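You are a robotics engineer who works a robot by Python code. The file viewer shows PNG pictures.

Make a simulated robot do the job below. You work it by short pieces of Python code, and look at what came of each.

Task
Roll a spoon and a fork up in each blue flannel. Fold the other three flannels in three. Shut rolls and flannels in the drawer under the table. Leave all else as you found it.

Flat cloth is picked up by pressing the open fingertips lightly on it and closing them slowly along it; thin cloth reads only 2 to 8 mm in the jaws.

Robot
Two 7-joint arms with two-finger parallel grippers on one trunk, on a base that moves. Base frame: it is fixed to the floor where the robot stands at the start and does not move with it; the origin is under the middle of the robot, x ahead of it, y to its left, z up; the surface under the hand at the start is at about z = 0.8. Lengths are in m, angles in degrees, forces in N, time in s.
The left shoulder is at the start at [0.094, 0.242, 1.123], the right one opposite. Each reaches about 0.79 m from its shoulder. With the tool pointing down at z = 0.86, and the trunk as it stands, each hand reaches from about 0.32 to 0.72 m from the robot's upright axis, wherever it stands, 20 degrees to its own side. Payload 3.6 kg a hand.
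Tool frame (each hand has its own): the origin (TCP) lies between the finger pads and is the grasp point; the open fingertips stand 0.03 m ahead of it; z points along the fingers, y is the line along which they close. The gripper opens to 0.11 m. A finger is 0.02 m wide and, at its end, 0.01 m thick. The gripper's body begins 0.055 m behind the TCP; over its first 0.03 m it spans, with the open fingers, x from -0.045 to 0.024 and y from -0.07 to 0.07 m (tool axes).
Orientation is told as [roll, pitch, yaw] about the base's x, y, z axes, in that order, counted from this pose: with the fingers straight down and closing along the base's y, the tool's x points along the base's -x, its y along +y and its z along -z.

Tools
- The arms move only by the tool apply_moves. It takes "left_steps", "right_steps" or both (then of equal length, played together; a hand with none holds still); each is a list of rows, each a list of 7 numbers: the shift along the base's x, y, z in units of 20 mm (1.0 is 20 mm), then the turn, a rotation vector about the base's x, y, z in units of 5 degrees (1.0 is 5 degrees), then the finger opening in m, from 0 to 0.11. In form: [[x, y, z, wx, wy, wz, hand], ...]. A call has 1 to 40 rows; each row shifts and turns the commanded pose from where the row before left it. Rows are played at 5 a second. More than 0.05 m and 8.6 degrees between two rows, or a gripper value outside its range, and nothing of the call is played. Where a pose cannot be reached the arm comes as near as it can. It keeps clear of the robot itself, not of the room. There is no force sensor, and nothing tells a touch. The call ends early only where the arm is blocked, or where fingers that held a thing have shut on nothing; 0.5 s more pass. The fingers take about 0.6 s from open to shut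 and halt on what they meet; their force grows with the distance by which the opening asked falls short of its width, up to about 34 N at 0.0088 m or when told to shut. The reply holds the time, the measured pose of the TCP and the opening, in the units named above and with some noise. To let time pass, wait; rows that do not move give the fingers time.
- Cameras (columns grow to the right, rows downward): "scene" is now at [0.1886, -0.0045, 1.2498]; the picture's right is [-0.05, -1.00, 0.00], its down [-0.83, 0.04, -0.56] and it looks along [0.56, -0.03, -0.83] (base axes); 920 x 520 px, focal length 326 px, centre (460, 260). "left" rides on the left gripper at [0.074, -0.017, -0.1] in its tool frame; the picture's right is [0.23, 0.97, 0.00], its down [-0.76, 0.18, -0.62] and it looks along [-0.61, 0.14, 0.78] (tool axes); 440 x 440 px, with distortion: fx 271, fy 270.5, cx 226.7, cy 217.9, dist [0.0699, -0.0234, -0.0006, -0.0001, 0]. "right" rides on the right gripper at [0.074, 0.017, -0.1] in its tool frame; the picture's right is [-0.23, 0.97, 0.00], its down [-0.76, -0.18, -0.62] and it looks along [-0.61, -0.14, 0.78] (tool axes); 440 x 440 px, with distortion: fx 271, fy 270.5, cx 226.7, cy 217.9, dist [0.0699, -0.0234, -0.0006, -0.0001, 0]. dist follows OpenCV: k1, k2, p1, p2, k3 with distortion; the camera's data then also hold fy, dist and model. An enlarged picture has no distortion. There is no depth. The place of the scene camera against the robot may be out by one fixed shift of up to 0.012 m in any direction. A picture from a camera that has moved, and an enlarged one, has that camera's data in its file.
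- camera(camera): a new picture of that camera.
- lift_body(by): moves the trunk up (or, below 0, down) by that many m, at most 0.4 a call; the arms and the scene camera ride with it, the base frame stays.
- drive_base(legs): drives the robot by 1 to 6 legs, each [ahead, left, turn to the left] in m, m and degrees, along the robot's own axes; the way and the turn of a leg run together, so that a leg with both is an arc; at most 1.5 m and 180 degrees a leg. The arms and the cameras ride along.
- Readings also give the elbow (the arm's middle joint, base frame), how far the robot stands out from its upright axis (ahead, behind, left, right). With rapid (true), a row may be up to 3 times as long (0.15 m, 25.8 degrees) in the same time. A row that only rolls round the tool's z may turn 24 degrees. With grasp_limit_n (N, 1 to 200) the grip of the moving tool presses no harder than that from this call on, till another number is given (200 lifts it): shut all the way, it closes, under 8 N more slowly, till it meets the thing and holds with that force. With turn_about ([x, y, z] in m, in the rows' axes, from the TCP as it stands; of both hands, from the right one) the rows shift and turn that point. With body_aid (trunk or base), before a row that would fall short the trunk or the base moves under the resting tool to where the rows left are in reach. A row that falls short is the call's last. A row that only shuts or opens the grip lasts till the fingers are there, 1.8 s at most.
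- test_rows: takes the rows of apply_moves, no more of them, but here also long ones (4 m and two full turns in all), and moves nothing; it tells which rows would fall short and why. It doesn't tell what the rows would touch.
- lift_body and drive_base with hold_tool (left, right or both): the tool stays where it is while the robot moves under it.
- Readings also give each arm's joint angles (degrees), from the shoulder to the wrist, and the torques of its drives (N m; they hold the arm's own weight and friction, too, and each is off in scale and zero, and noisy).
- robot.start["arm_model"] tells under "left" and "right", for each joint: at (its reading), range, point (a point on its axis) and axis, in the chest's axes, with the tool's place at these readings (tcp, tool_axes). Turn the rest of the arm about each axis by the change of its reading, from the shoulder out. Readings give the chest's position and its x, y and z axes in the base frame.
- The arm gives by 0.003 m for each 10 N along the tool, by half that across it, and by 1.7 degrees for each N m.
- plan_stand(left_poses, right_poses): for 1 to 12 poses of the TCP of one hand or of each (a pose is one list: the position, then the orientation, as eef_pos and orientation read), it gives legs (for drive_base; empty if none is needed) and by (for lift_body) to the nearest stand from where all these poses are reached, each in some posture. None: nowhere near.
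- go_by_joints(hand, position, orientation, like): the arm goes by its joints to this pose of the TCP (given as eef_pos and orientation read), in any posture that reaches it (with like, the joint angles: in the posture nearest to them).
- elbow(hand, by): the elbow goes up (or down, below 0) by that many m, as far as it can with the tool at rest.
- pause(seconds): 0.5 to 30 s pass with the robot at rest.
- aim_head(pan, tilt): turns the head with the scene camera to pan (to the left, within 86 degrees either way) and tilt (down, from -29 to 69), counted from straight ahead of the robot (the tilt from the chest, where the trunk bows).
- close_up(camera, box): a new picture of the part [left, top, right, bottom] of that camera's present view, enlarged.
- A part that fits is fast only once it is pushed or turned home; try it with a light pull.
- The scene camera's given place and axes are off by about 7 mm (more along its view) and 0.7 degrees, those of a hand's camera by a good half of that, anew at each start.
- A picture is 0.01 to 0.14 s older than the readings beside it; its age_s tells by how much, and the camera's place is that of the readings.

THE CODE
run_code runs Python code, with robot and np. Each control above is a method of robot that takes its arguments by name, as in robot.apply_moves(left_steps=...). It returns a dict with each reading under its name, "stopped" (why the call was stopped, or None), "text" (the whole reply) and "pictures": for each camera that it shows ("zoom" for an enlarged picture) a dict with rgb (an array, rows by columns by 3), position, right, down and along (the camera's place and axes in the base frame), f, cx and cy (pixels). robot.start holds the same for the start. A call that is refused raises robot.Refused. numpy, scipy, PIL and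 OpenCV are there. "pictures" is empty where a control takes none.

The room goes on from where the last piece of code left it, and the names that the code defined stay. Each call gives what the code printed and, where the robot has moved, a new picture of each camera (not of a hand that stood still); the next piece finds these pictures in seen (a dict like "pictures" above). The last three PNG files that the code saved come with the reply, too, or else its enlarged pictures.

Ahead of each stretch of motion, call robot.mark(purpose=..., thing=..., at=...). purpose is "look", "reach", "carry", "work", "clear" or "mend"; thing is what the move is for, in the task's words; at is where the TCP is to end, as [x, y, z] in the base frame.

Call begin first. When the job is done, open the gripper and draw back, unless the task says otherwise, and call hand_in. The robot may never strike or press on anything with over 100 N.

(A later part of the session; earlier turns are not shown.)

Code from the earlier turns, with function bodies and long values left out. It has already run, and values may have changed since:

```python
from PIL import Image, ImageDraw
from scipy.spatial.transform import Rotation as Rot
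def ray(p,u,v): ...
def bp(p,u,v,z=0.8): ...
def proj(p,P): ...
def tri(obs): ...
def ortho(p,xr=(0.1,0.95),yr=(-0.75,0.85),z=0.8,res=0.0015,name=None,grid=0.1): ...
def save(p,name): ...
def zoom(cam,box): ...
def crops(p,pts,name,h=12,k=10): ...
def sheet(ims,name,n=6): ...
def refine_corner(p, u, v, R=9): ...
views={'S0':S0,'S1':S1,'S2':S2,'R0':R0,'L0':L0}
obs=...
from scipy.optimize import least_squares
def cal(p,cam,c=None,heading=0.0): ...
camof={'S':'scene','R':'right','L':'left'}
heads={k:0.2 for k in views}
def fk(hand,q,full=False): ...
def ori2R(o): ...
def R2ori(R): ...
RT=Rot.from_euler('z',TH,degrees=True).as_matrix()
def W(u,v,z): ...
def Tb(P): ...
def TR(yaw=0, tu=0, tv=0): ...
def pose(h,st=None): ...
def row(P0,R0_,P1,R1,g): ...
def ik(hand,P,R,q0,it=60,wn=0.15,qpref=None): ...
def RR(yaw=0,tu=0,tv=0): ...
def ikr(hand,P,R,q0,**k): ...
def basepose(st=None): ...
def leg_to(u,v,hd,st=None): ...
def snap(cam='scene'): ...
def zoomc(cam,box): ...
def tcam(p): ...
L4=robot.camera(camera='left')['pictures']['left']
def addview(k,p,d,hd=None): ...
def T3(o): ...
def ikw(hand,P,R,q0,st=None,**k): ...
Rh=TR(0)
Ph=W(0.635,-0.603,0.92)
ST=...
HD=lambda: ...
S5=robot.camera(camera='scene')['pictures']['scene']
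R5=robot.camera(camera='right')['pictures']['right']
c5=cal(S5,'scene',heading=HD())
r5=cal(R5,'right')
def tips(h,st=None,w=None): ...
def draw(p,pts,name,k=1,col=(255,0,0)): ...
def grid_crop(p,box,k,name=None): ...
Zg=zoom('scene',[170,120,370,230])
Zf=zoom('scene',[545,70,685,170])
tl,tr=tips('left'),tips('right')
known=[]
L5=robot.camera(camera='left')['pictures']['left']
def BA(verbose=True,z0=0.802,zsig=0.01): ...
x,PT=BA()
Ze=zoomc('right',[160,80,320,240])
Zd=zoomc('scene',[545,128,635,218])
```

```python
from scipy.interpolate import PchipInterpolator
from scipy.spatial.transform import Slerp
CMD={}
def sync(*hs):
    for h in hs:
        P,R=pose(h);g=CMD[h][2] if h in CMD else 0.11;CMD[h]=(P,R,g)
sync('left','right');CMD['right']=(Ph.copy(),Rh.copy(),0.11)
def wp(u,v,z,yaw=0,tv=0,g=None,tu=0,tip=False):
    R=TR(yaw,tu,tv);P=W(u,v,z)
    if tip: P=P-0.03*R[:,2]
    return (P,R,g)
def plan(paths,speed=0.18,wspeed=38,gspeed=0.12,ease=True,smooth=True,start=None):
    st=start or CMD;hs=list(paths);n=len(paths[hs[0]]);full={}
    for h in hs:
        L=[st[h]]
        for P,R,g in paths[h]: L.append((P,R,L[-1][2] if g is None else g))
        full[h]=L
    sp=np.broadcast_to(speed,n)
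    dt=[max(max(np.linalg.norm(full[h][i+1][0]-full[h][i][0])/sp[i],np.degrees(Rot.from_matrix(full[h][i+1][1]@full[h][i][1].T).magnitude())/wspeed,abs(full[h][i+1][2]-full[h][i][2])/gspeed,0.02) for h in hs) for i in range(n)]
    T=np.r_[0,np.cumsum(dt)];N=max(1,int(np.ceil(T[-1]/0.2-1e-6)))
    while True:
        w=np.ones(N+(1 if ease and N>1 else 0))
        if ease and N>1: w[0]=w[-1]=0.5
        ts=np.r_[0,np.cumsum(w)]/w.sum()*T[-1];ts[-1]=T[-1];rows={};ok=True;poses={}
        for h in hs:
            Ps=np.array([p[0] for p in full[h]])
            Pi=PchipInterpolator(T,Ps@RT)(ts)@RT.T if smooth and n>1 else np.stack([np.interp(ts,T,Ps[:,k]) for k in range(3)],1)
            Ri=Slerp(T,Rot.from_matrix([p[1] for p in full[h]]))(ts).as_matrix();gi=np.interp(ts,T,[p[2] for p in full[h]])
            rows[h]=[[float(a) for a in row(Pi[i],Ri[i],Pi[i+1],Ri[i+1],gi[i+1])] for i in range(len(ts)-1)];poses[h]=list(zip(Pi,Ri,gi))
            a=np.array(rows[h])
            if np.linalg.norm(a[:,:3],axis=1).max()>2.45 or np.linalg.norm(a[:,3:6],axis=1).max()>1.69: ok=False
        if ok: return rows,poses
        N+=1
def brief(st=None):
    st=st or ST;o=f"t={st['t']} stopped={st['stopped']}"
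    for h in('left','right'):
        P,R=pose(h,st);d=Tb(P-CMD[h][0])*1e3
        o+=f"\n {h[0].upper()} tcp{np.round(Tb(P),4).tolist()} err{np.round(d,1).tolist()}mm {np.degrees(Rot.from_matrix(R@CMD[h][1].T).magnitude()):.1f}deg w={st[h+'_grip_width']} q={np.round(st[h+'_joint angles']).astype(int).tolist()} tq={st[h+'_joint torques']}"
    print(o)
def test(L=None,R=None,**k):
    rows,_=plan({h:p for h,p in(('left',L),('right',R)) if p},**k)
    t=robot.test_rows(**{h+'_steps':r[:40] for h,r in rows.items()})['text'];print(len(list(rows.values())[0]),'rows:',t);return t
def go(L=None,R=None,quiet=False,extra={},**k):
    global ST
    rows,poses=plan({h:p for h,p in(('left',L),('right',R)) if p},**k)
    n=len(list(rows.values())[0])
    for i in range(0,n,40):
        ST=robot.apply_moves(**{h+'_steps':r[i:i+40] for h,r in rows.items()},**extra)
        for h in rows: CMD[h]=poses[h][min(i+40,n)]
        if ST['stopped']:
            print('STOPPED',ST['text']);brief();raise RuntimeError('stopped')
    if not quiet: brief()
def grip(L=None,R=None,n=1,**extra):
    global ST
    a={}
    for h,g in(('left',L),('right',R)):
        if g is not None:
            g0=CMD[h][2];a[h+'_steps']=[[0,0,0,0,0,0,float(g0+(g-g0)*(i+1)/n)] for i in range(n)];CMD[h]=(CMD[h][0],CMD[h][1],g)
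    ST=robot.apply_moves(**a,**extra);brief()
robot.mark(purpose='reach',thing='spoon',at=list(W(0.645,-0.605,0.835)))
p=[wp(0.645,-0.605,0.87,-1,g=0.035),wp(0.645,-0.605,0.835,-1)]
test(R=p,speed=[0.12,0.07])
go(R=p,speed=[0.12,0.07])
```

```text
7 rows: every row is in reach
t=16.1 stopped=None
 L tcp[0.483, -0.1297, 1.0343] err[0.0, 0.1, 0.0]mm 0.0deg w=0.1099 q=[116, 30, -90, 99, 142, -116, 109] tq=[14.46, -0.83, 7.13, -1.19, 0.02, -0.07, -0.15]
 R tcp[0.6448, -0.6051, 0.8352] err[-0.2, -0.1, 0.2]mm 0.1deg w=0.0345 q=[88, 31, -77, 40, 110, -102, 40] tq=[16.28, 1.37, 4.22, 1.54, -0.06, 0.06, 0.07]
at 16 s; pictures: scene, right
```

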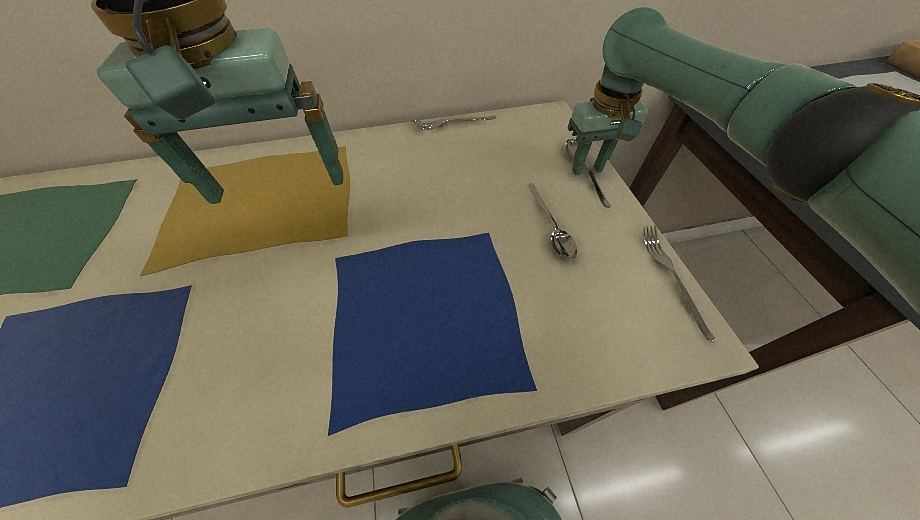

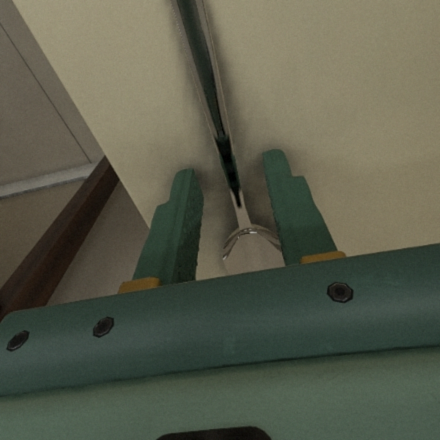

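```python
Ze2=zoomc('right',[150,120,310,280])
print('neck',T3([(Ze2,(243-150)*2.75,(229-120)*2.75),(Ze,217,249)]))
grip(R=0.0,n=2)
Z=zoomc('scene',[545,120,655,215]);save(Z,'z1.png');save(Ze2,'z2.png')
```

```text
neck (array([ 0.674, -0.605,  0.815]), [array([ 2.4, -0. ]), array([-1.8,  0.1])])
t=17.0 stopped=None
 L tcp[0.4829, -0.1297, 1.0343] err[-0.1, 0.1, 0.0]mm 0.0deg w=0.1099 q=[116, 30, -90, 99, 142, -116, 109] tq=[14.52, -0.88, 7.08, -1.24, 0.04, -0.08, -0.17]
 R tcp[0.645, -0.605, 0.8354] err[-0.0, -0.0, 0.4]mm 0.1deg w=0.0057 q=[88, 30, -77, 39, 110, -102, 40] tq=[15.41, 1.25, 3.88, 1.67, 0.05, -0.09, 0.07]
at 17 s; pictures: scene, right, z1.png, z2.png
```

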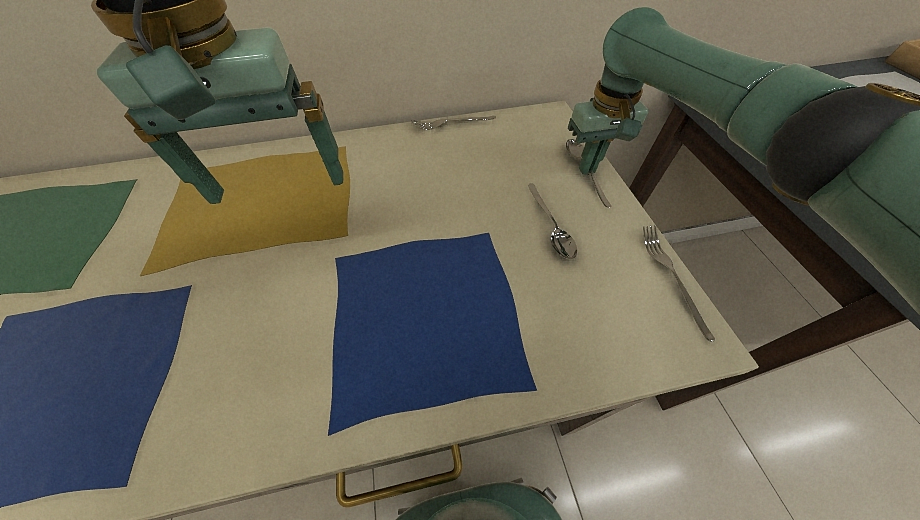

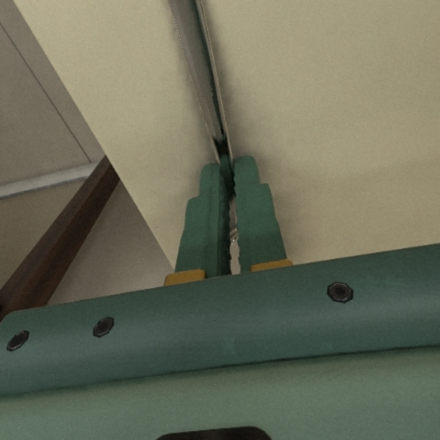

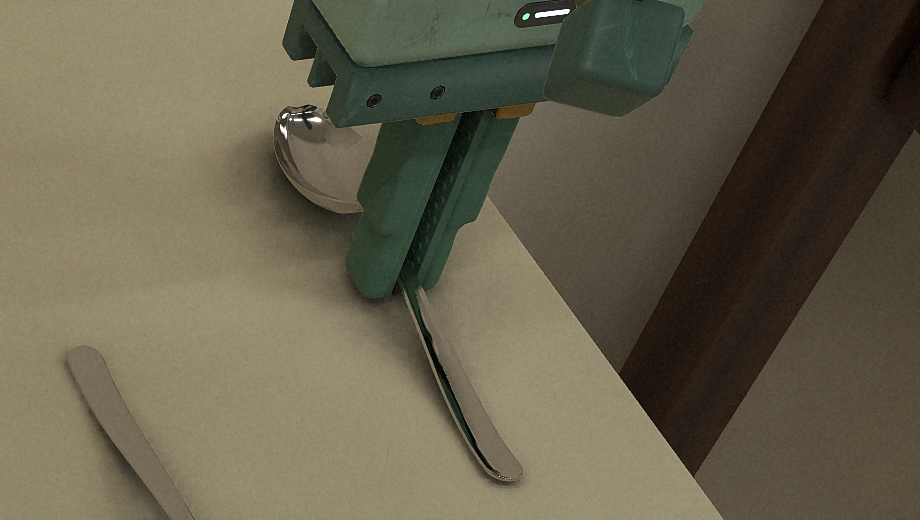

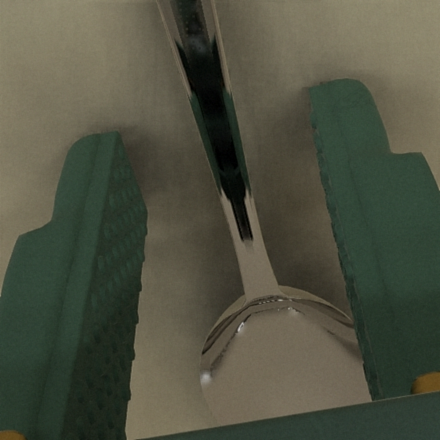

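```python
robot.mark(purpose='carry',thing='spoon',at=list(W(0.46,-0.25,0.839)))
pR=[wp(0.64,-0.60,0.875,0),wp(0.55,-0.42,0.90,45),wp(0.462,-0.255,0.875,90),wp(0.46,-0.25,0.839,90)]
pL=[wp(0.485,-0.12,1.03,-5),wp(0.49,-0.07,1.0,-48,g=0.07),wp(0.50,-0.06,0.97,-90,g=0.04),wp(0.50,-0.06,0.96,-90)]
test(L=pL,R=pR,speed=[0.1,0.2,0.2,0.07])
go(L=pL,R=pR,speed=[0.1,0.2,0.2,0.07])
Z=zoomc('scene',[320,200,560,340]);save(Z,'z1.png')
```

```text
18 rows: every row is in reach
t=21.6 stopped=None
 L tcp[0.4998, -0.0602, 0.9601] err[-0.2, -0.2, 0.1]mm 0.1deg w=0.04 q=[88, 38, -67, 102, 133, -135, 22] tq=[15.18, 0.03, 6.84, 1.1, 0.0, -0.11, -0.15]
 R tcp[0.46, -0.2498, 0.8389] err[-0.0, 0.2, -0.1]mm 0.1deg w=0.0057 q=[82, 13, -83, 94, 109, -115, 26] tq=[14.29, -1.41, 6.73, 2.29, 0.01, -0.03, 0.06]
at 22 s; pictures: scene, right, left, z1.png
```

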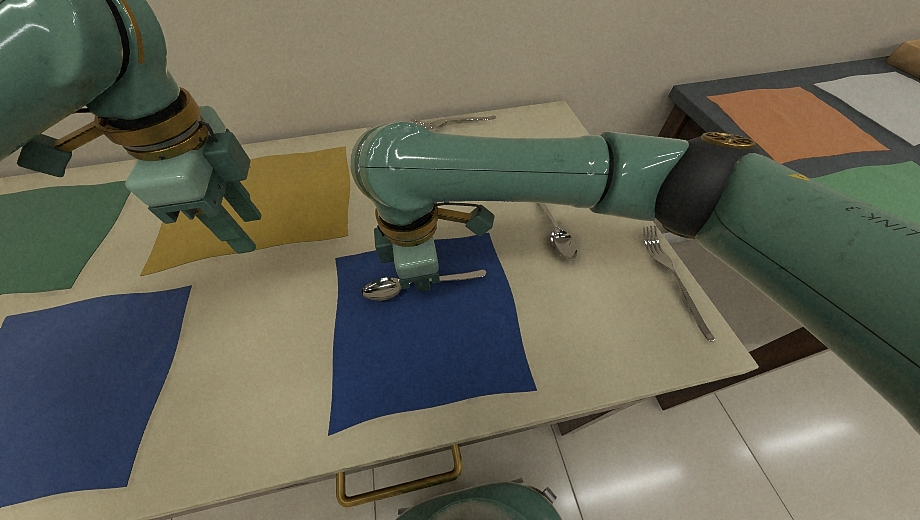

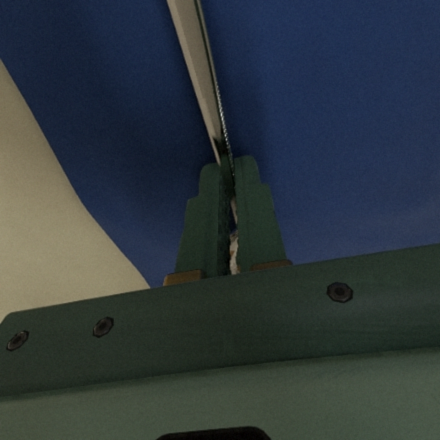

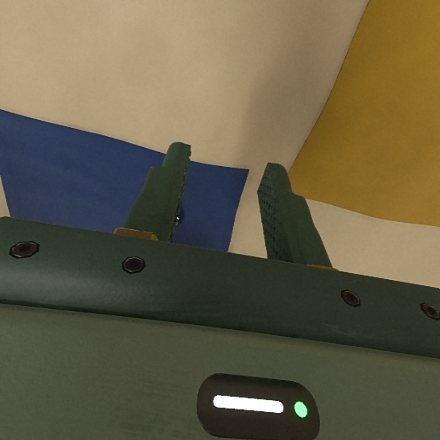

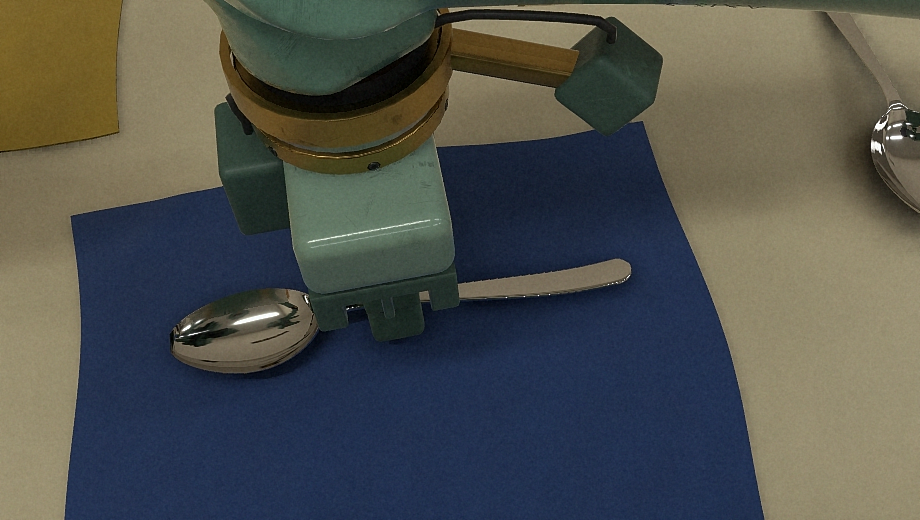

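```python
Zb=zoomc('scene',[620,215,740,350]); save(Zb,'z2.png')
fe=Tb(bp(Zb,583,486,0.803));fn=Tb(bp(Zb,433,213,0.815));print(fe,fn)
fy=np.degrees(np.arctan2(fn[1]-fe[1],fn[0]-fe[0]));print(fy)
robot.mark(purpose='clear',thing='spoon',at=list(W(0.46,-0.25,0.88)))
grip(R=0.03,n=2)
robot.mark(purpose='reach',thing='fork',at=list(W(0.375,fn[1],0.836)))
p=[wp(0.458,-0.255,0.88,88),wp(0.41,-0.45,0.90,42),wp(0.375,fn[1],0.885,fy,g=0.035)]
go(R=p,speed=[0.12,0.22,0.22],wspeed=42)
Ze=zoomc('right',[130,40,350,260]);save(Ze,'z1.png')
```

```text
[ 0.287 -0.624  0.803] [ 0.396 -0.627  0.815]
-1.617239984400071
t=22.6 stopped=None
 L tcp[0.4998, -0.0602, 0.9602] err[-0.2, -0.2, 0.2]mm 0.1deg w=0.04 q=[88, 38, -67, 102, 133, -135, 22] tq=[14.76, 0.11, 6.99, 0.97, 0.0, -0.11, -0.14]
 R tcp[0.4599, -0.2503, 0.839] err[-0.1, -0.3, 0.0]mm 0.1deg w=0.0299 q=[82, 13, -83, 94, 109, -115, 26] tq=[13.48, -1.07, 6.54, 2.2, -0.02, -0.03, 0.03]
t=25.8 stopped=None
 L tcp[0.4994, -0.0603, 0.9606] err[-0.6, -0.3, 0.6]mm 0.1deg w=0.04 q=[88, 38, -67, 102, 133, -135, 22] tq=[15.1, -0.14, 6.73, 1.06, 0.01, -0.14, -0.13]
 R tcp[0.3745, -0.6275, 0.8855] err[-0.5, -0.3, 0.5]mm 0.2deg w=0.0329 q=[88, 85, -85, 125, 115, -100, 73] tq=[7.16, 1.51, 6.24, 0.78, -0.04, -0.08, 0.05]
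at 26 s; pictures: scene, right, z2.png, z1.png
```

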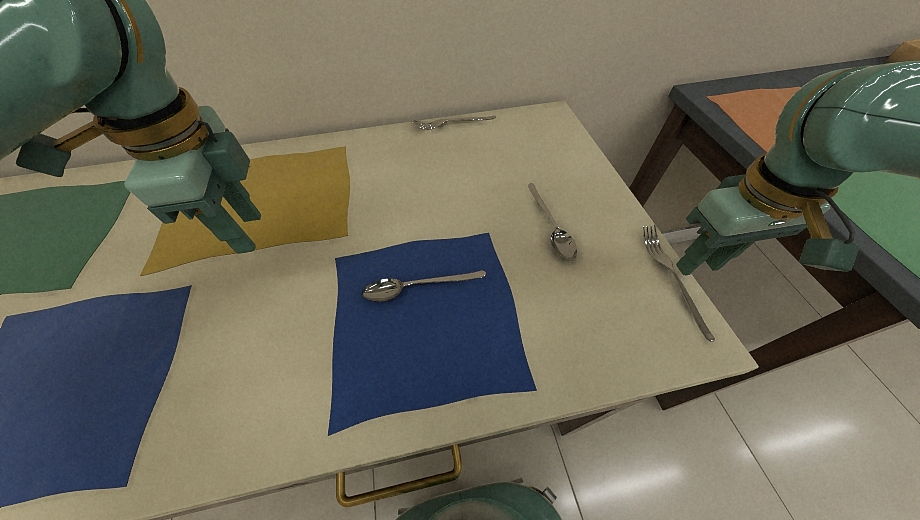

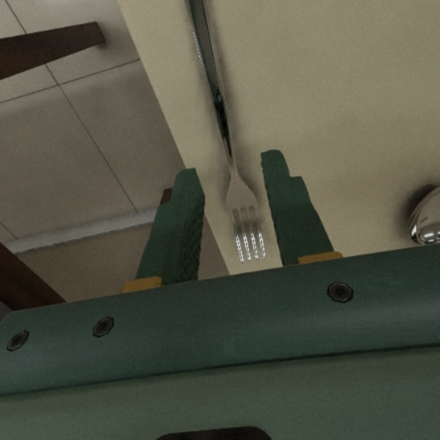

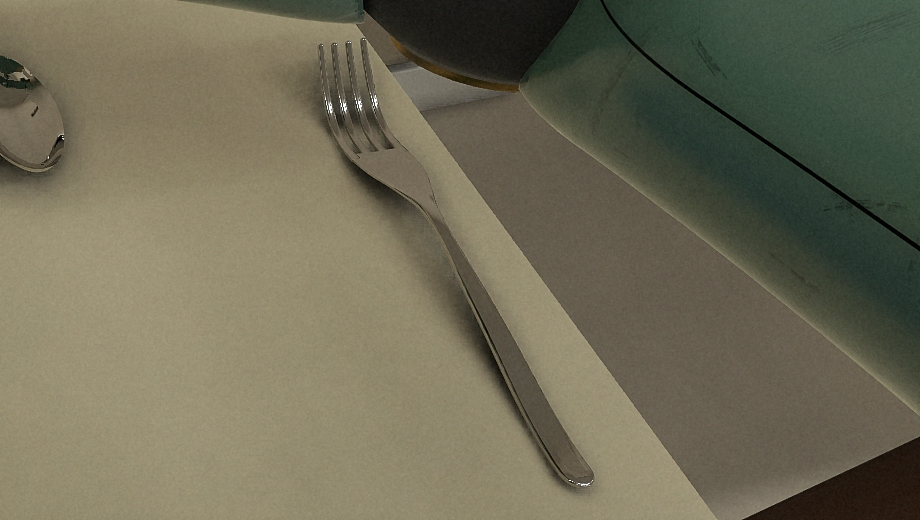

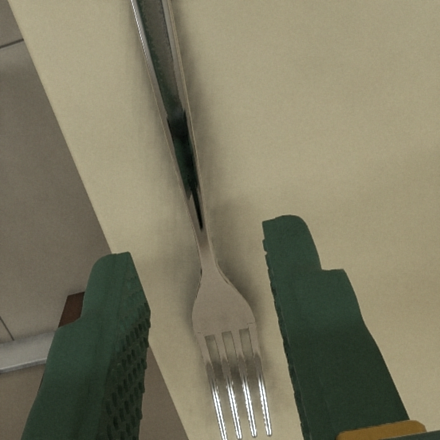

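```python
print('neck',T3([(Ze,208,268),(Zb,433,213)]))
print('tine root',T3([(Ze,227,331),(Zb,378,151)]))
print('tine tip',T3([(Ze,270,435),(Zb,320,44)]))
# height profile of the handle: intersect hand-camera rays' plane with the scene rays
a=bp(Ze,155,0,0.806);b=bp(Ze,204,240,0.815);print(Tb(a),Tb(b))
n=np.cross(ray(Ze,155,0),ray(Ze,204,240))
for uv in [(440,228),(462,270),(487,315),(520,375),(550,432),(578,476)]:
    d=ray(Zb,*uv);t=(Ze['position']-Zb['position'])@n/(d@n);print(Tb(Zb['position']+t*d))
Zs=zoomc('scene',[345,240,505,330]);save(Zs,'z1.png')
```

```text
neck (array([ 0.399, -0.632,  0.81 ]), [array([-0.2, -2.1]), array([-0.3, -1.8])])
tine root (array([ 0.433, -0.632,  0.803]), [array([0. , 0.5]), array([-0. ,  0.6])])
tine tip (array([ 0.481, -0.625,  0.819]), [array([-0.1,  1. ]), array([-0.3,  1.1])])
[ 0.318 -0.626  0.806] [ 0.386 -0.63   0.815]
[ 0.391 -0.631  0.809]
[ 0.373 -0.63   0.808]
[ 0.354 -0.628  0.807]
[ 0.329 -0.627  0.805]
[ 0.308 -0.625  0.803]
[ 0.291 -0.624  0.804]
at 26 s; pictures: z1.png
```

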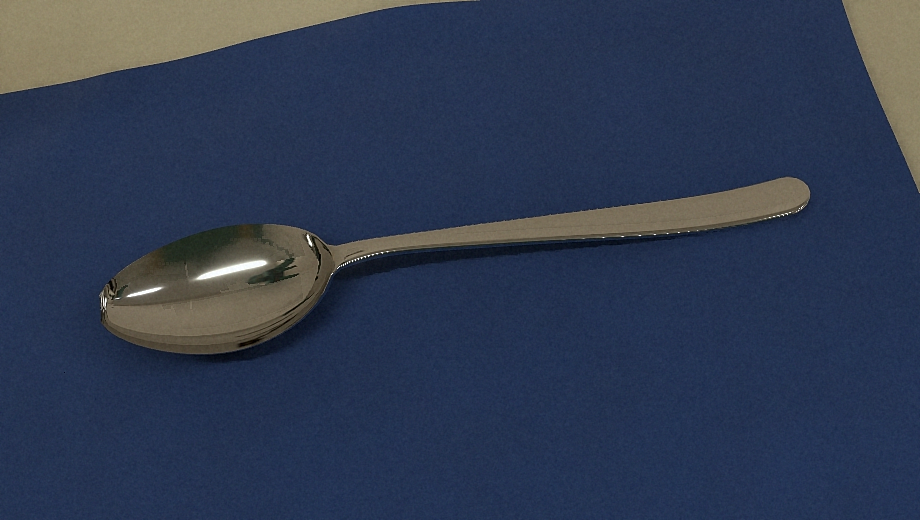

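```python
sb=Tb(bp(Zs,215,283,0.815));sn=Tb(bp(Zs,345,252,0.817));se=Tb(bp(Zs,800,193,0.809));print(sb,sn,se)
sy=np.degrees(np.arctan2(sb[1]-se[1],sb[0]-se[0]));print(sy)
go(R=[wp(0.378,-0.630,0.833,-3.5)],speed=0.08)
grip(R=0.0,n=2)
assert ST['right_grip_width']>0.002
robot.mark(purpose='carry',thing='fork',at=list(W(0.46,-0.254,0.845)))
p=[wp(0.38,-0.625,0.87,-2),wp(0.42,-0.44,0.895,45),wp(0.46,-0.256,0.88,90),wp(0.46,-0.254,0.852,90)]
go(R=p,speed=[0.1,0.2,0.2,0.07])
Z=zoomc('scene',[345,240,505,330]);save(Z,'z1.png')
Z=zoomc('right',[110,0,350,240]);save(Z,'z2.png')
```

```text
[ 0.458 -0.194  0.815] [ 0.459 -0.228  0.817] [ 0.455 -0.349  0.809]
89.1050430915465
t=27.3 stopped=None
 L tcp[0.4996, -0.0602, 0.9605] err[-0.4, -0.2, 0.5]mm 0.1deg w=0.04 q=[88, 38, -67, 102, 133, -135, 22] tq=[14.68, 0.05, 6.87, 0.96, 0.0, -0.12, -0.16]
 R tcp[0.3778, -0.63, 0.8333] err[-0.2, 0.0, 0.3]mm 0.2deg w=0.0329 q=[82, 82, -88, 121, 104, -90, 70] tq=[6.55, 3.81, 5.94, 1.02, -0.07, 0.05, -0.02]
t=28.2 stopped=None
 L tcp[0.4995, -0.0602, 0.9605] err[-0.5, -0.2, 0.5]mm 0.1deg w=0.04 q=[88, 38, -67, 102, 133, -135, 22] tq=[14.69, 0.02, 6.85, 1.05, -0.01, -0.11, -0.15]
 R tcp[0.3777, -0.6301, 0.8331] err[-0.3, -0.1, 0.1]mm 0.2deg w=0.0067 q=[82, 82, -88, 121, 104, -90, 70] tq=[7.16, 3.16, 6.11, 1.17, -0.02, 0.0, 0.01]
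t=32.0 stopped=None
 L tcp[0.4996, -0.06, 0.9604] err[-0.4, -0.0, 0.4]mm 0.1deg w=0.04 q=[89, 38, -67, 102, 133, -135, 22] tq=[14.53, 0.22, 6.85, 1.04, -0.03, -0.11, -0.15]
 R tcp[0.4598, -0.2537, 0.852] err[-0.2, 0.3, 0.0]mm 0.2deg w=0.0067 q=[85, 14, -84, 95, 111, -114, 27] tq=[13.44, -0.72, 6.81, 2.28, -0.09, 0.03, 0.05]
at 32 s; pictures: scene, right, z1.png, z2.png
```

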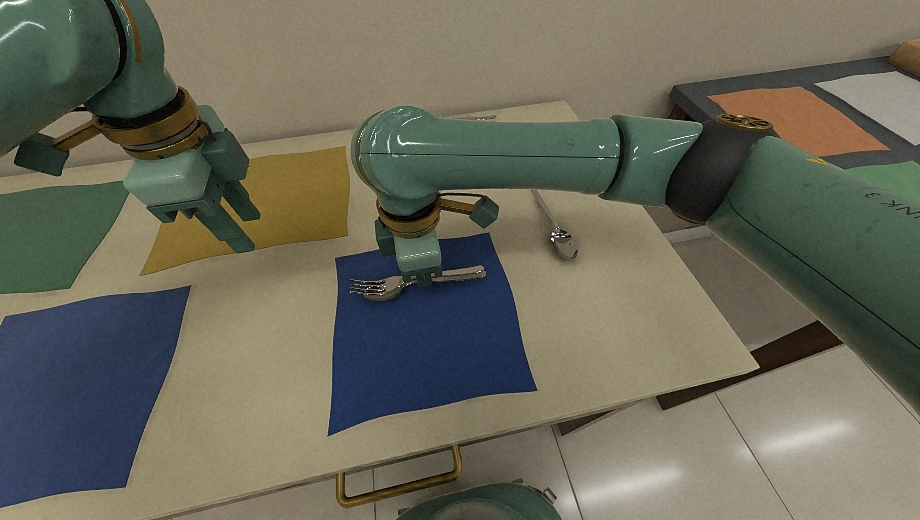

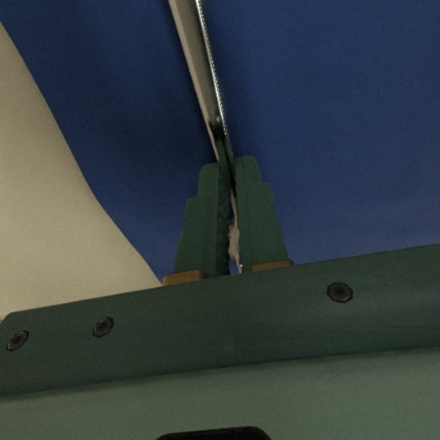

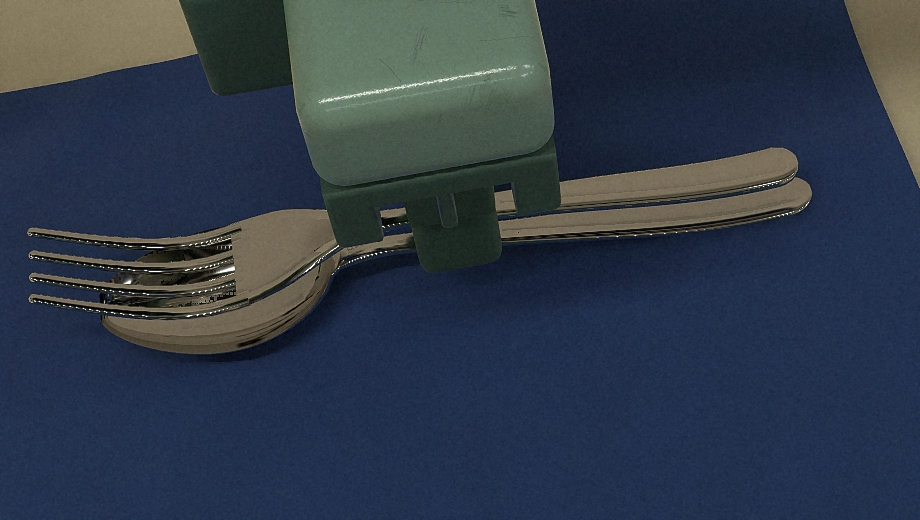

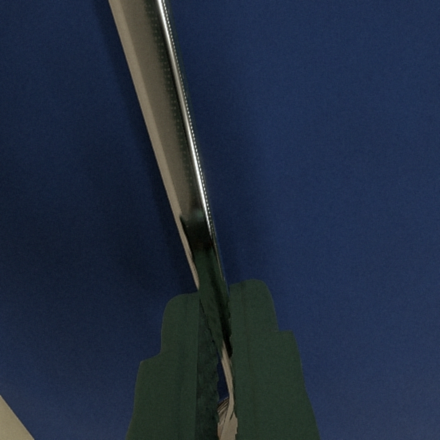

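```python
go(R=[wp(0.461,-0.255,0.845,90)],speed=0.04)
robot.mark(purpose='clear',thing='fork',at=list(W(0.46,-0.255,0.88)))
grip(R=0.028,n=3)
robot.mark(purpose='reach',thing='blue flannel',at=list(W(0.522,-0.325,0.836)))
pR=[wp(0.463,-0.257,0.872,90),wp(0.522,-0.325,0.875,90,g=0.035)]
pL=[wp(0.505,-0.08,0.94,-90),wp(0.524,-0.175,0.875,-90,g=0.035)]
test(L=pL,R=pR,speed=[0.1,0.15])
go(L=pL,R=pR,speed=[0.1,0.15])
Z=zoomc('scene',[315,195,525,335]);save(Z,'z1.png')
```

```text
t=32.8 stopped=None
 L tcp[0.4996, -0.06, 0.9604] err[-0.4, -0.0, 0.4]mm 0.1deg w=0.04 q=[89, 38, -67, 102, 133, -135, 22] tq=[14.6, 0.03, 6.9, 1.16, -0.02, -0.12, -0.15]
 R tcp[0.461, -0.2549, 0.8453] err[0.0, 0.1, 0.3]mm 0.1deg w=0.0067 q=[84, 14, -84, 95, 110, -113, 26] tq=[14.3, -1.5, 6.94, 1.77, 0.03, -0.07, 0.05]
t=34.0 stopped=None
 L tcp[0.4996, -0.06, 0.9604] err[-0.4, -0.0, 0.4]mm 0.1deg w=0.04 q=[89, 38, -67, 102, 133, -135, 22] tq=[14.63, -0.02, 6.92, 0.97, -0.01, -0.09, -0.16]
 R tcp[0.4608, -0.2544, 0.8457] err[-0.2, 0.6, 0.7]mm 0.2deg w=0.0283 q=[84, 14, -84, 95, 110, -114, 26] tq=[13.9, -1.59, 6.81, 1.95, -0.03, -0.01, 0.02]
7 rows: every row is in reach
t=36.3 stopped=None
 L tcp[0.5232, -0.1758, 0.8755] err[-0.8, -0.8, 0.5]mm 0.2deg w=0.034 q=[79, 17, -67, 86, 113, -129, 19] tq=[16.23, -1.68, 6.17, 2.79, 0.01, -0.1, -0.12]
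 R tcp[0.5223, -0.3249, 0.8755] err[0.3, 0.1, 0.5]mm 0.2deg w=0.0343 q=[86, 22, -78, 88, 114, -117, 14] tq=[15.18, -0.98, 6.6, 1.82, -0.06, -0.02, 0.06]
at 36 s; pictures: scene, right, left, z1.png
```

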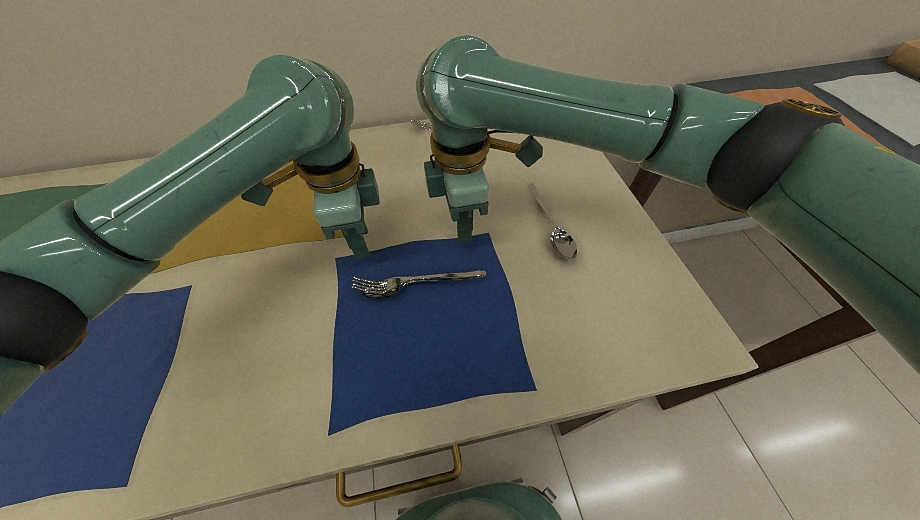

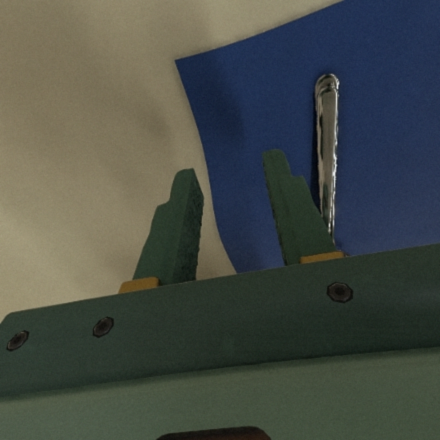

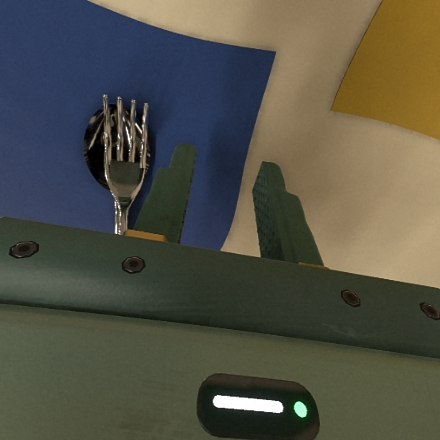

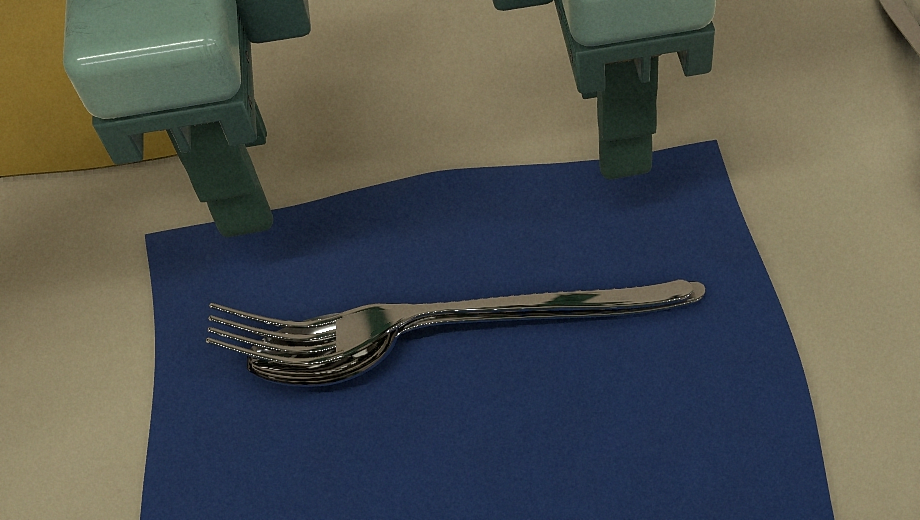

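```python
def bluemask(rgb):
    a=rgb.astype(np.float32);return ((a[...,2]>a[...,0]*1.35+2)&(a[...,2]>a[...,1]*1.2))
def outline(p,maskf,z,xr,yr,res=0.0005):
    im=ortho(tcam(p),xr=xr,yr=yr,z=z,res=res);m=maskf(im)
    return m,(lambda i:xr[1]-i*res),(lambda j:yr[1]-j*res)
S6=robot.camera(camera='scene')['pictures']['scene'];R6=robot.camera(camera='right')['pictures']['right'];L6=robot.camera(camera='left')['pictures']['left']
c6=cal(S6,'scene',heading=HD());r6=cal(R6,'right');l6=cal(L6,'left')
for nm,p in(('scene',c6),('right',r6),('left',l6)):
    m,fu,fv=outline(p,bluemask,0.803,(0.48,0.57),(-0.40,-0.10))
    print(nm,[(round(fv(j),3),round(fu(np.argmax(m[:,j])),4)) for j in range(50,560,40) if m[:,j].any()])
cr=refine_corner(R6,175,60);cl=refine_corner(L6,276,52);sr=refine_corner(S6,489,232);sl=refine_corner(S6,335,257)
print(T3([(r6,cr[0]+.5,cr[1]+.5),(c6,sr[0]+.5,sr[1]+.5)]),T3([(l6,cl[0]+.5,cl[1]+.5),(c6,sl[0]+.5,sl[1]+.5)]))
print(Tb(bp(r6,cr[0]+.5,cr[1]+.5,0.803)),Tb(bp(l6,cl[0]+.5,cl[1]+.5,0.803)))
print('bowl',Tb(bp(l6,153,135,0.818)),Tb(bp(l6,84,135,0.818)),'handle',Tb(bp(r6,327,76,0.812)))
def force(h,st0,st1=None):
    st1=st1 or ST;p,T,pts,axs=fk(h,st1[h+'_joint angles'],True);A=np.array(st1['chest axes']).T
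    J=np.cross(axs,p-pts);d=np.array(st1[h+'_joint torques'])-np.array(st0[h+'_joint torques'])
    w=1/np.array([.5,.5,.3,.3,.08,.08,.1])
    F=np.linalg.lstsq(J*w[:,None],-d*w,rcond=None)[0];return np.round(Tb(A@F),1)
Z=zoomc('left',[180,20,320,160]);save(Z,'z1.png')
```

```text
scene [(-0.125, np.float64(0.5395)), (-0.145, np.float64(0.54)), (-0.165, np.float64(0.531)), (-0.185, np.float64(0.541)), (-0.205, np.float64(0.5435)), (-0.225, np.float64(0.5445)), (-0.245, np.float64(0.5465)), (-0.265, np.float64(0.5445)), (-0.285, np.float64(0.5415)), (-0.305, np.float64(0.539)), (-0.325, np.float64(0.5265)), (-0.345, np.float64(0.529)), (-0.365, np.float64(0.537))]
right [(-0.205, np.float64(0.5435)), (-0.225, np.float64(0.5455)), (-0.245, np.float64(0.547)), (-0.265, np.float64(0.546)), (-0.285, np.float64(0.5435)), (-0.305, np.float64(0.5405)), (-0.325, np.float64(0.5385)), (-0.345, np.float64(0.538)), (-0.365, np.float64(0.5385))]
left [(-0.125, np.float64(0.536)), (-0.145, np.float64(0.536)), (-0.165, np.float64(0.5365)), (-0.185, np.float64(0.537)), (-0.205, np.float64(0.539)), (-0.225, np.float64(0.5405)), (-0.245, np.float64(0.542)), (-0.265, np.float64(0.541))]
(array([ 0.539, -0.378,  0.801]), [array([ 0.4, -2.1]), array([-0.6, -0.2])]) (array([ 0.535, -0.123,  0.81 ]), [array([-0.3, -1.1]), array([ 0.2, -0.2])])
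[ 0.54  -0.377  0.803] [ 0.537 -0.124  0.803]
bowl [ 0.477 -0.18   0.818] [ 0.438 -0.19   0.818] handle [ 0.463 -0.352  0.812]
at 36 s; pictures: z1.png
```

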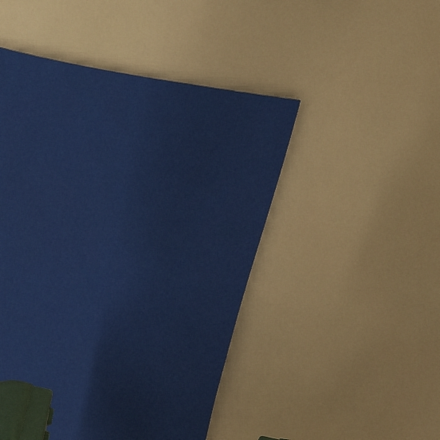

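```python
robot.mark(purpose='reach',thing='blue flannel',at=list(W(0.5185,-0.325,0.832)))
go(L=[wp(0.5175,-0.175,0.838,-90,g=0.032)],R=[wp(0.5185,-0.325,0.838,90,g=0.032)],speed=0.06)
st0=ST
go(L=[wp(0.5175,-0.175,0.8325,-90)],R=[wp(0.5185,-0.325,0.8325,90)],speed=0.02)
print(force('left',st0),force('right',st0))
```

```text
t=37.8 stopped=None
 L tcp[0.5173, -0.1751, 0.8393] err[-0.2, -0.1, 1.3]mm 0.2deg w=0.034 q=[74, 17, -67, 86, 106, -126, 16] tq=[14.74, -1.16, 6.05, 3.13, -0.07, -0.02, -0.17]
 R tcp[0.5185, -0.324, 0.838] err[0.0, 1.0, 0.0]mm 0.3deg w=0.0313 q=[82, 21, -78, 87, 108, -114, 11] tq=[14.09, -0.48, 6.69, 2.2, -0.07, 0.0, 0.03]
t=38.9 stopped=None
 L tcp[0.5172, -0.1755, 0.8333] err[-0.3, -0.5, 0.8]mm 0.2deg w=0.034 q=[73, 16, -67, 86, 105, -125, 15] tq=[15.72, -1.03, 6.02, 3.31, 0.09, -0.2, -0.08]
 R tcp[0.5193, -0.3241, 0.8329] err[0.8, 0.9, 0.4]mm 0.3deg w=0.0313 q=[81, 21, -78, 87, 108, -113, 10] tq=[14.92, -0.42, 6.38, 2.39, -0.04, -0.04, 0.05]
[ 1.8 -1.6 -2.2] [ 0.4  0.4 -0.7]
at 39 s; pictures: scene, right, left
```

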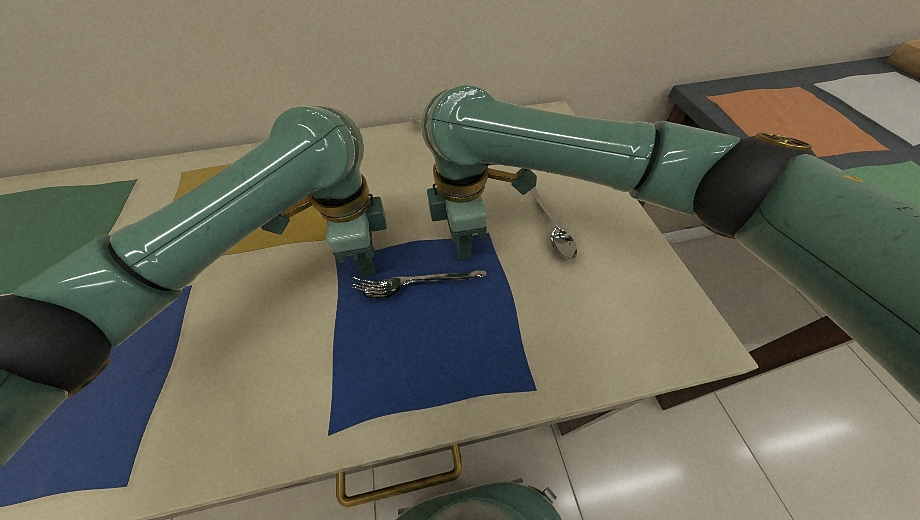

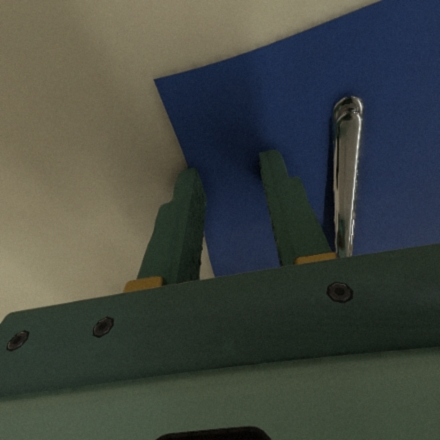

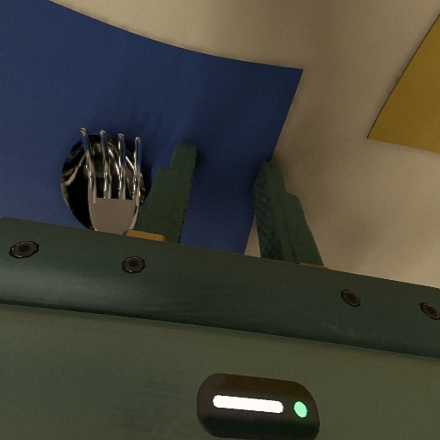

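```python
R7=robot.camera(camera='right')['pictures']['right'];L7=robot.camera(camera='left')['pictures']['left']
cr7=refine_corner(R7,154,79);cl7=refine_corner(L7,303,70)
print(T3([(r6,cr[0]+.5,cr[1]+.5),(cal(R7,'right'),cr7[0]+.5,cr7[1]+.5)]),T3([(l6,cl[0]+.5,cl[1]+.5),(cal(L7,'left'),cl7[0]+.5,cl7[1]+.5)]))
Z=zoomc('scene',[330,215,500,305]);save(Z,'z1.png')
Z=zoomc('right',[140,110,300,270]);save(Z,'z2.png')
```

```text
(array([ 0.54 , -0.376,  0.798]), [array([0.4, 0.5]), array([-0.5, -0.6])]) (array([ 0.537, -0.123,  0.803]), [array([ 0.4, -0.7]), array([-0.5,  0.8])])
at 39 s; pictures: z1.png, z2.png
```

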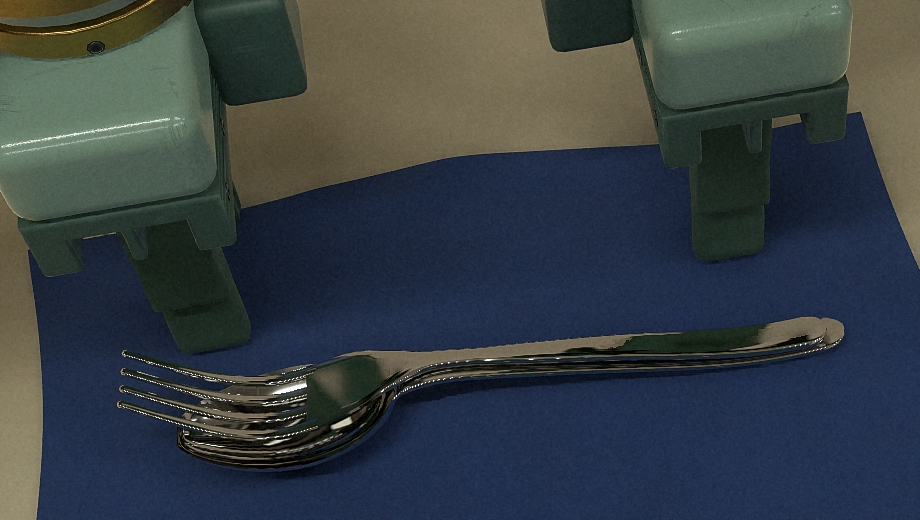

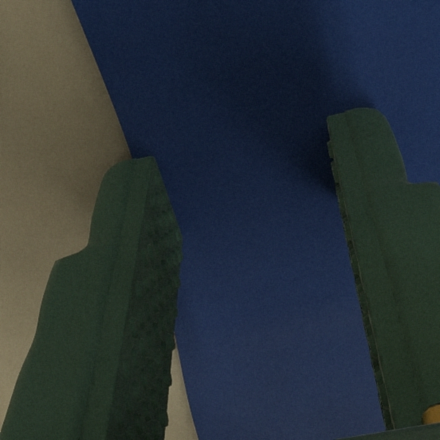

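```python
st1=ST
go(L=[wp(0.5175,-0.175,0.830,-90)],R=[wp(0.5185,-0.325,0.829,90)],speed=0.02)
print(force('left',st0),force('right',st0),force('left',st1),force('right',st1))
```

```text
t=39.7 stopped=None
 L tcp[0.5167, -0.1751, 0.8325] err[-0.8, -0.1, 2.5]mm 0.2deg w=0.0311 q=[72, 16, -66, 86, 105, -126, 16] tq=[14.02, -1.26, 5.37, 2.63, -0.09, -0.09, -0.17]
 R tcp[0.5188, -0.3244, 0.8321] err[0.3, 0.6, 3.1]mm 0.1deg w=0.0313 q=[81, 21, -78, 87, 107, -113, 10] tq=[11.9, 0.03, 4.5, 1.58, 0.04, -0.05, 0.03]
[-0.  -0.3  2.2] [0.8 0.6 5.8] [-1.8  1.3  4.4] [0.4 0.2 6.5]
at 40 s; pictures: scene
```

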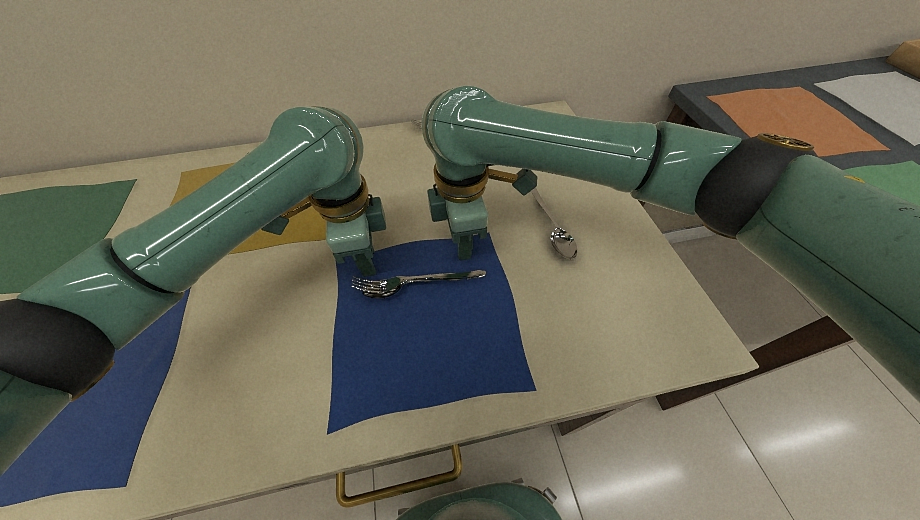

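```python
robot.mark(purpose='work',thing='blue flannel',at=list(W(0.5185,-0.325,0.83)))
grip(L=0.0,R=0.0,n=6)
Z=zoomc('scene',[330,215,500,305]);save(Z,'z1.png')
a=zoomc('right',[120,40,340,260]);b=zoomc('left',[120,40,340,260]);Image.fromarray(np.hstack([b['rgb'],a['rgb']])).save('z2.png')
```

```text
t=46.9 stopped=None
 L tcp[0.5167, -0.1751, 0.8325] err[-0.8, -0.1, 2.5]mm 0.3deg w=0.0069 q=[72, 16, -66, 86, 105, -126, 16] tq=[13.98, -0.94, 5.19, 2.68, 0.06, -0.18, -0.16]
 R tcp[0.5184, -0.3242, 0.8321] err[-0.1, 0.8, 3.1]mm 0.2deg w=0.0067 q=[81, 21, -78, 87, 107, -113, 10] tq=[12.42, 0.43, 4.75, 1.29, -0.3, -0.26, 0.02]
at 47 s; pictures: scene, right, left, z1.png, z2.png
```

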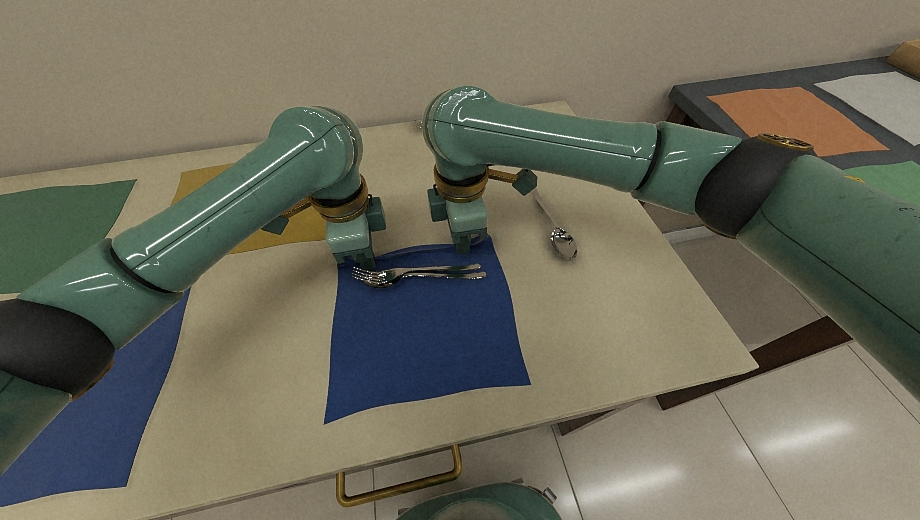

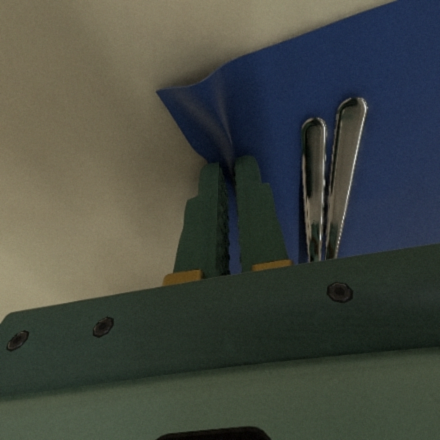

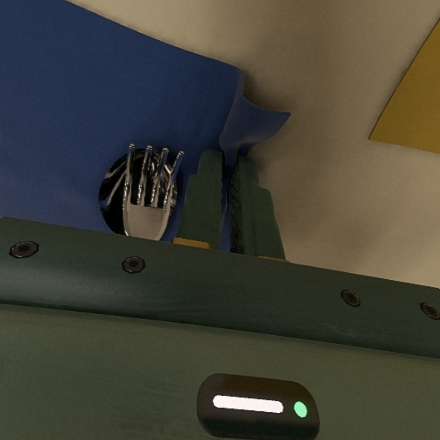

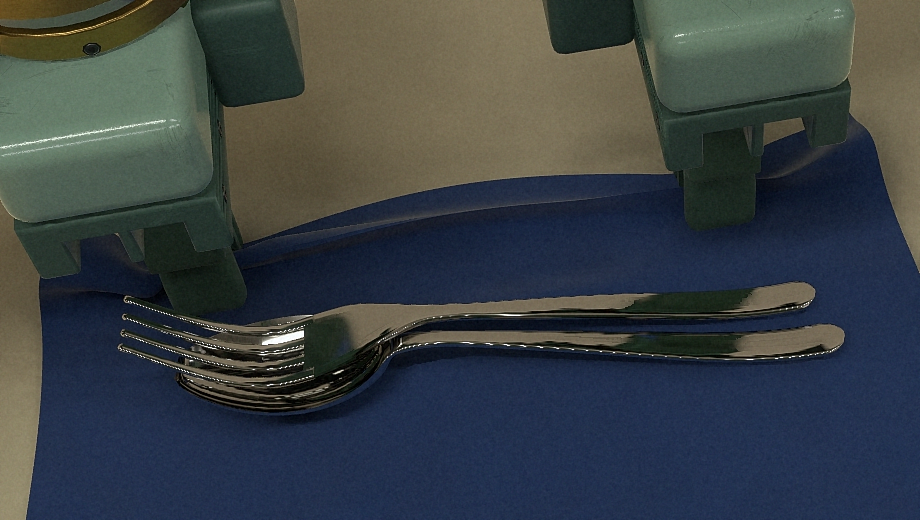

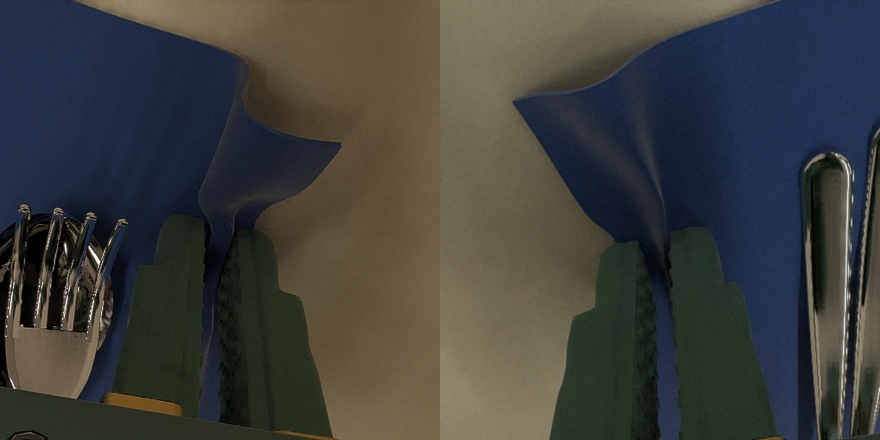

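```python
def both(pts,vL,vR,tip=True):
    L=[wp(u,vL,z,-90,tv,g,tip=tip) for u,z,tv,g in pts];R=[wp(u,vR,z,90,tv,g,tip=tip) for u,z,tv,g in pts];return dict(L=L,R=R)
def look(box=(300,190,560,400),hb=(60,0,400,340)):
    Z=zoomc('scene',box);save(Z,'z1.png')
    a=zoomc('right',hb);b=zoomc('left',hb);Image.fromarray(np.hstack([b['rgb'],a['rgb']])).save('z2.png');return Z,b,a
robot.mark(purpose='work',thing='blue flannel',at=list(W(0.45,-0.325,0.875)))
p=both([(0.513,0.825,-5,None),(0.495,0.847,-15,None),(0.465,0.853,-25,None)],-0.175,-0.325)
test(**p,speed=0.05);go(**p,speed=0.05)
_=look()
```

```text
11 rows: every row is in reach
t=49.8 stopped=None
 L tcp[0.4518, -0.175, 0.881] err[-0.6, -0.0, 0.8]mm 0.1deg w=0.0067 q=[74, 25, -75, 122, 90, -130, 42] tq=[12.38, -1.18, 6.32, 2.23, -0.3, -0.33, -0.22]
 R tcp[0.4518, -0.3237, 0.881] err[-0.5, 1.3, 0.8]mm 0.1deg w=0.0018 q=[84, 30, -86, 123, 89, -117, 39] tq=[12.28, -0.34, 6.42, 2.1, -0.55, -0.36, 0.06]
at 50 s; pictures: scene, right, left, z1.png, z2.png
```

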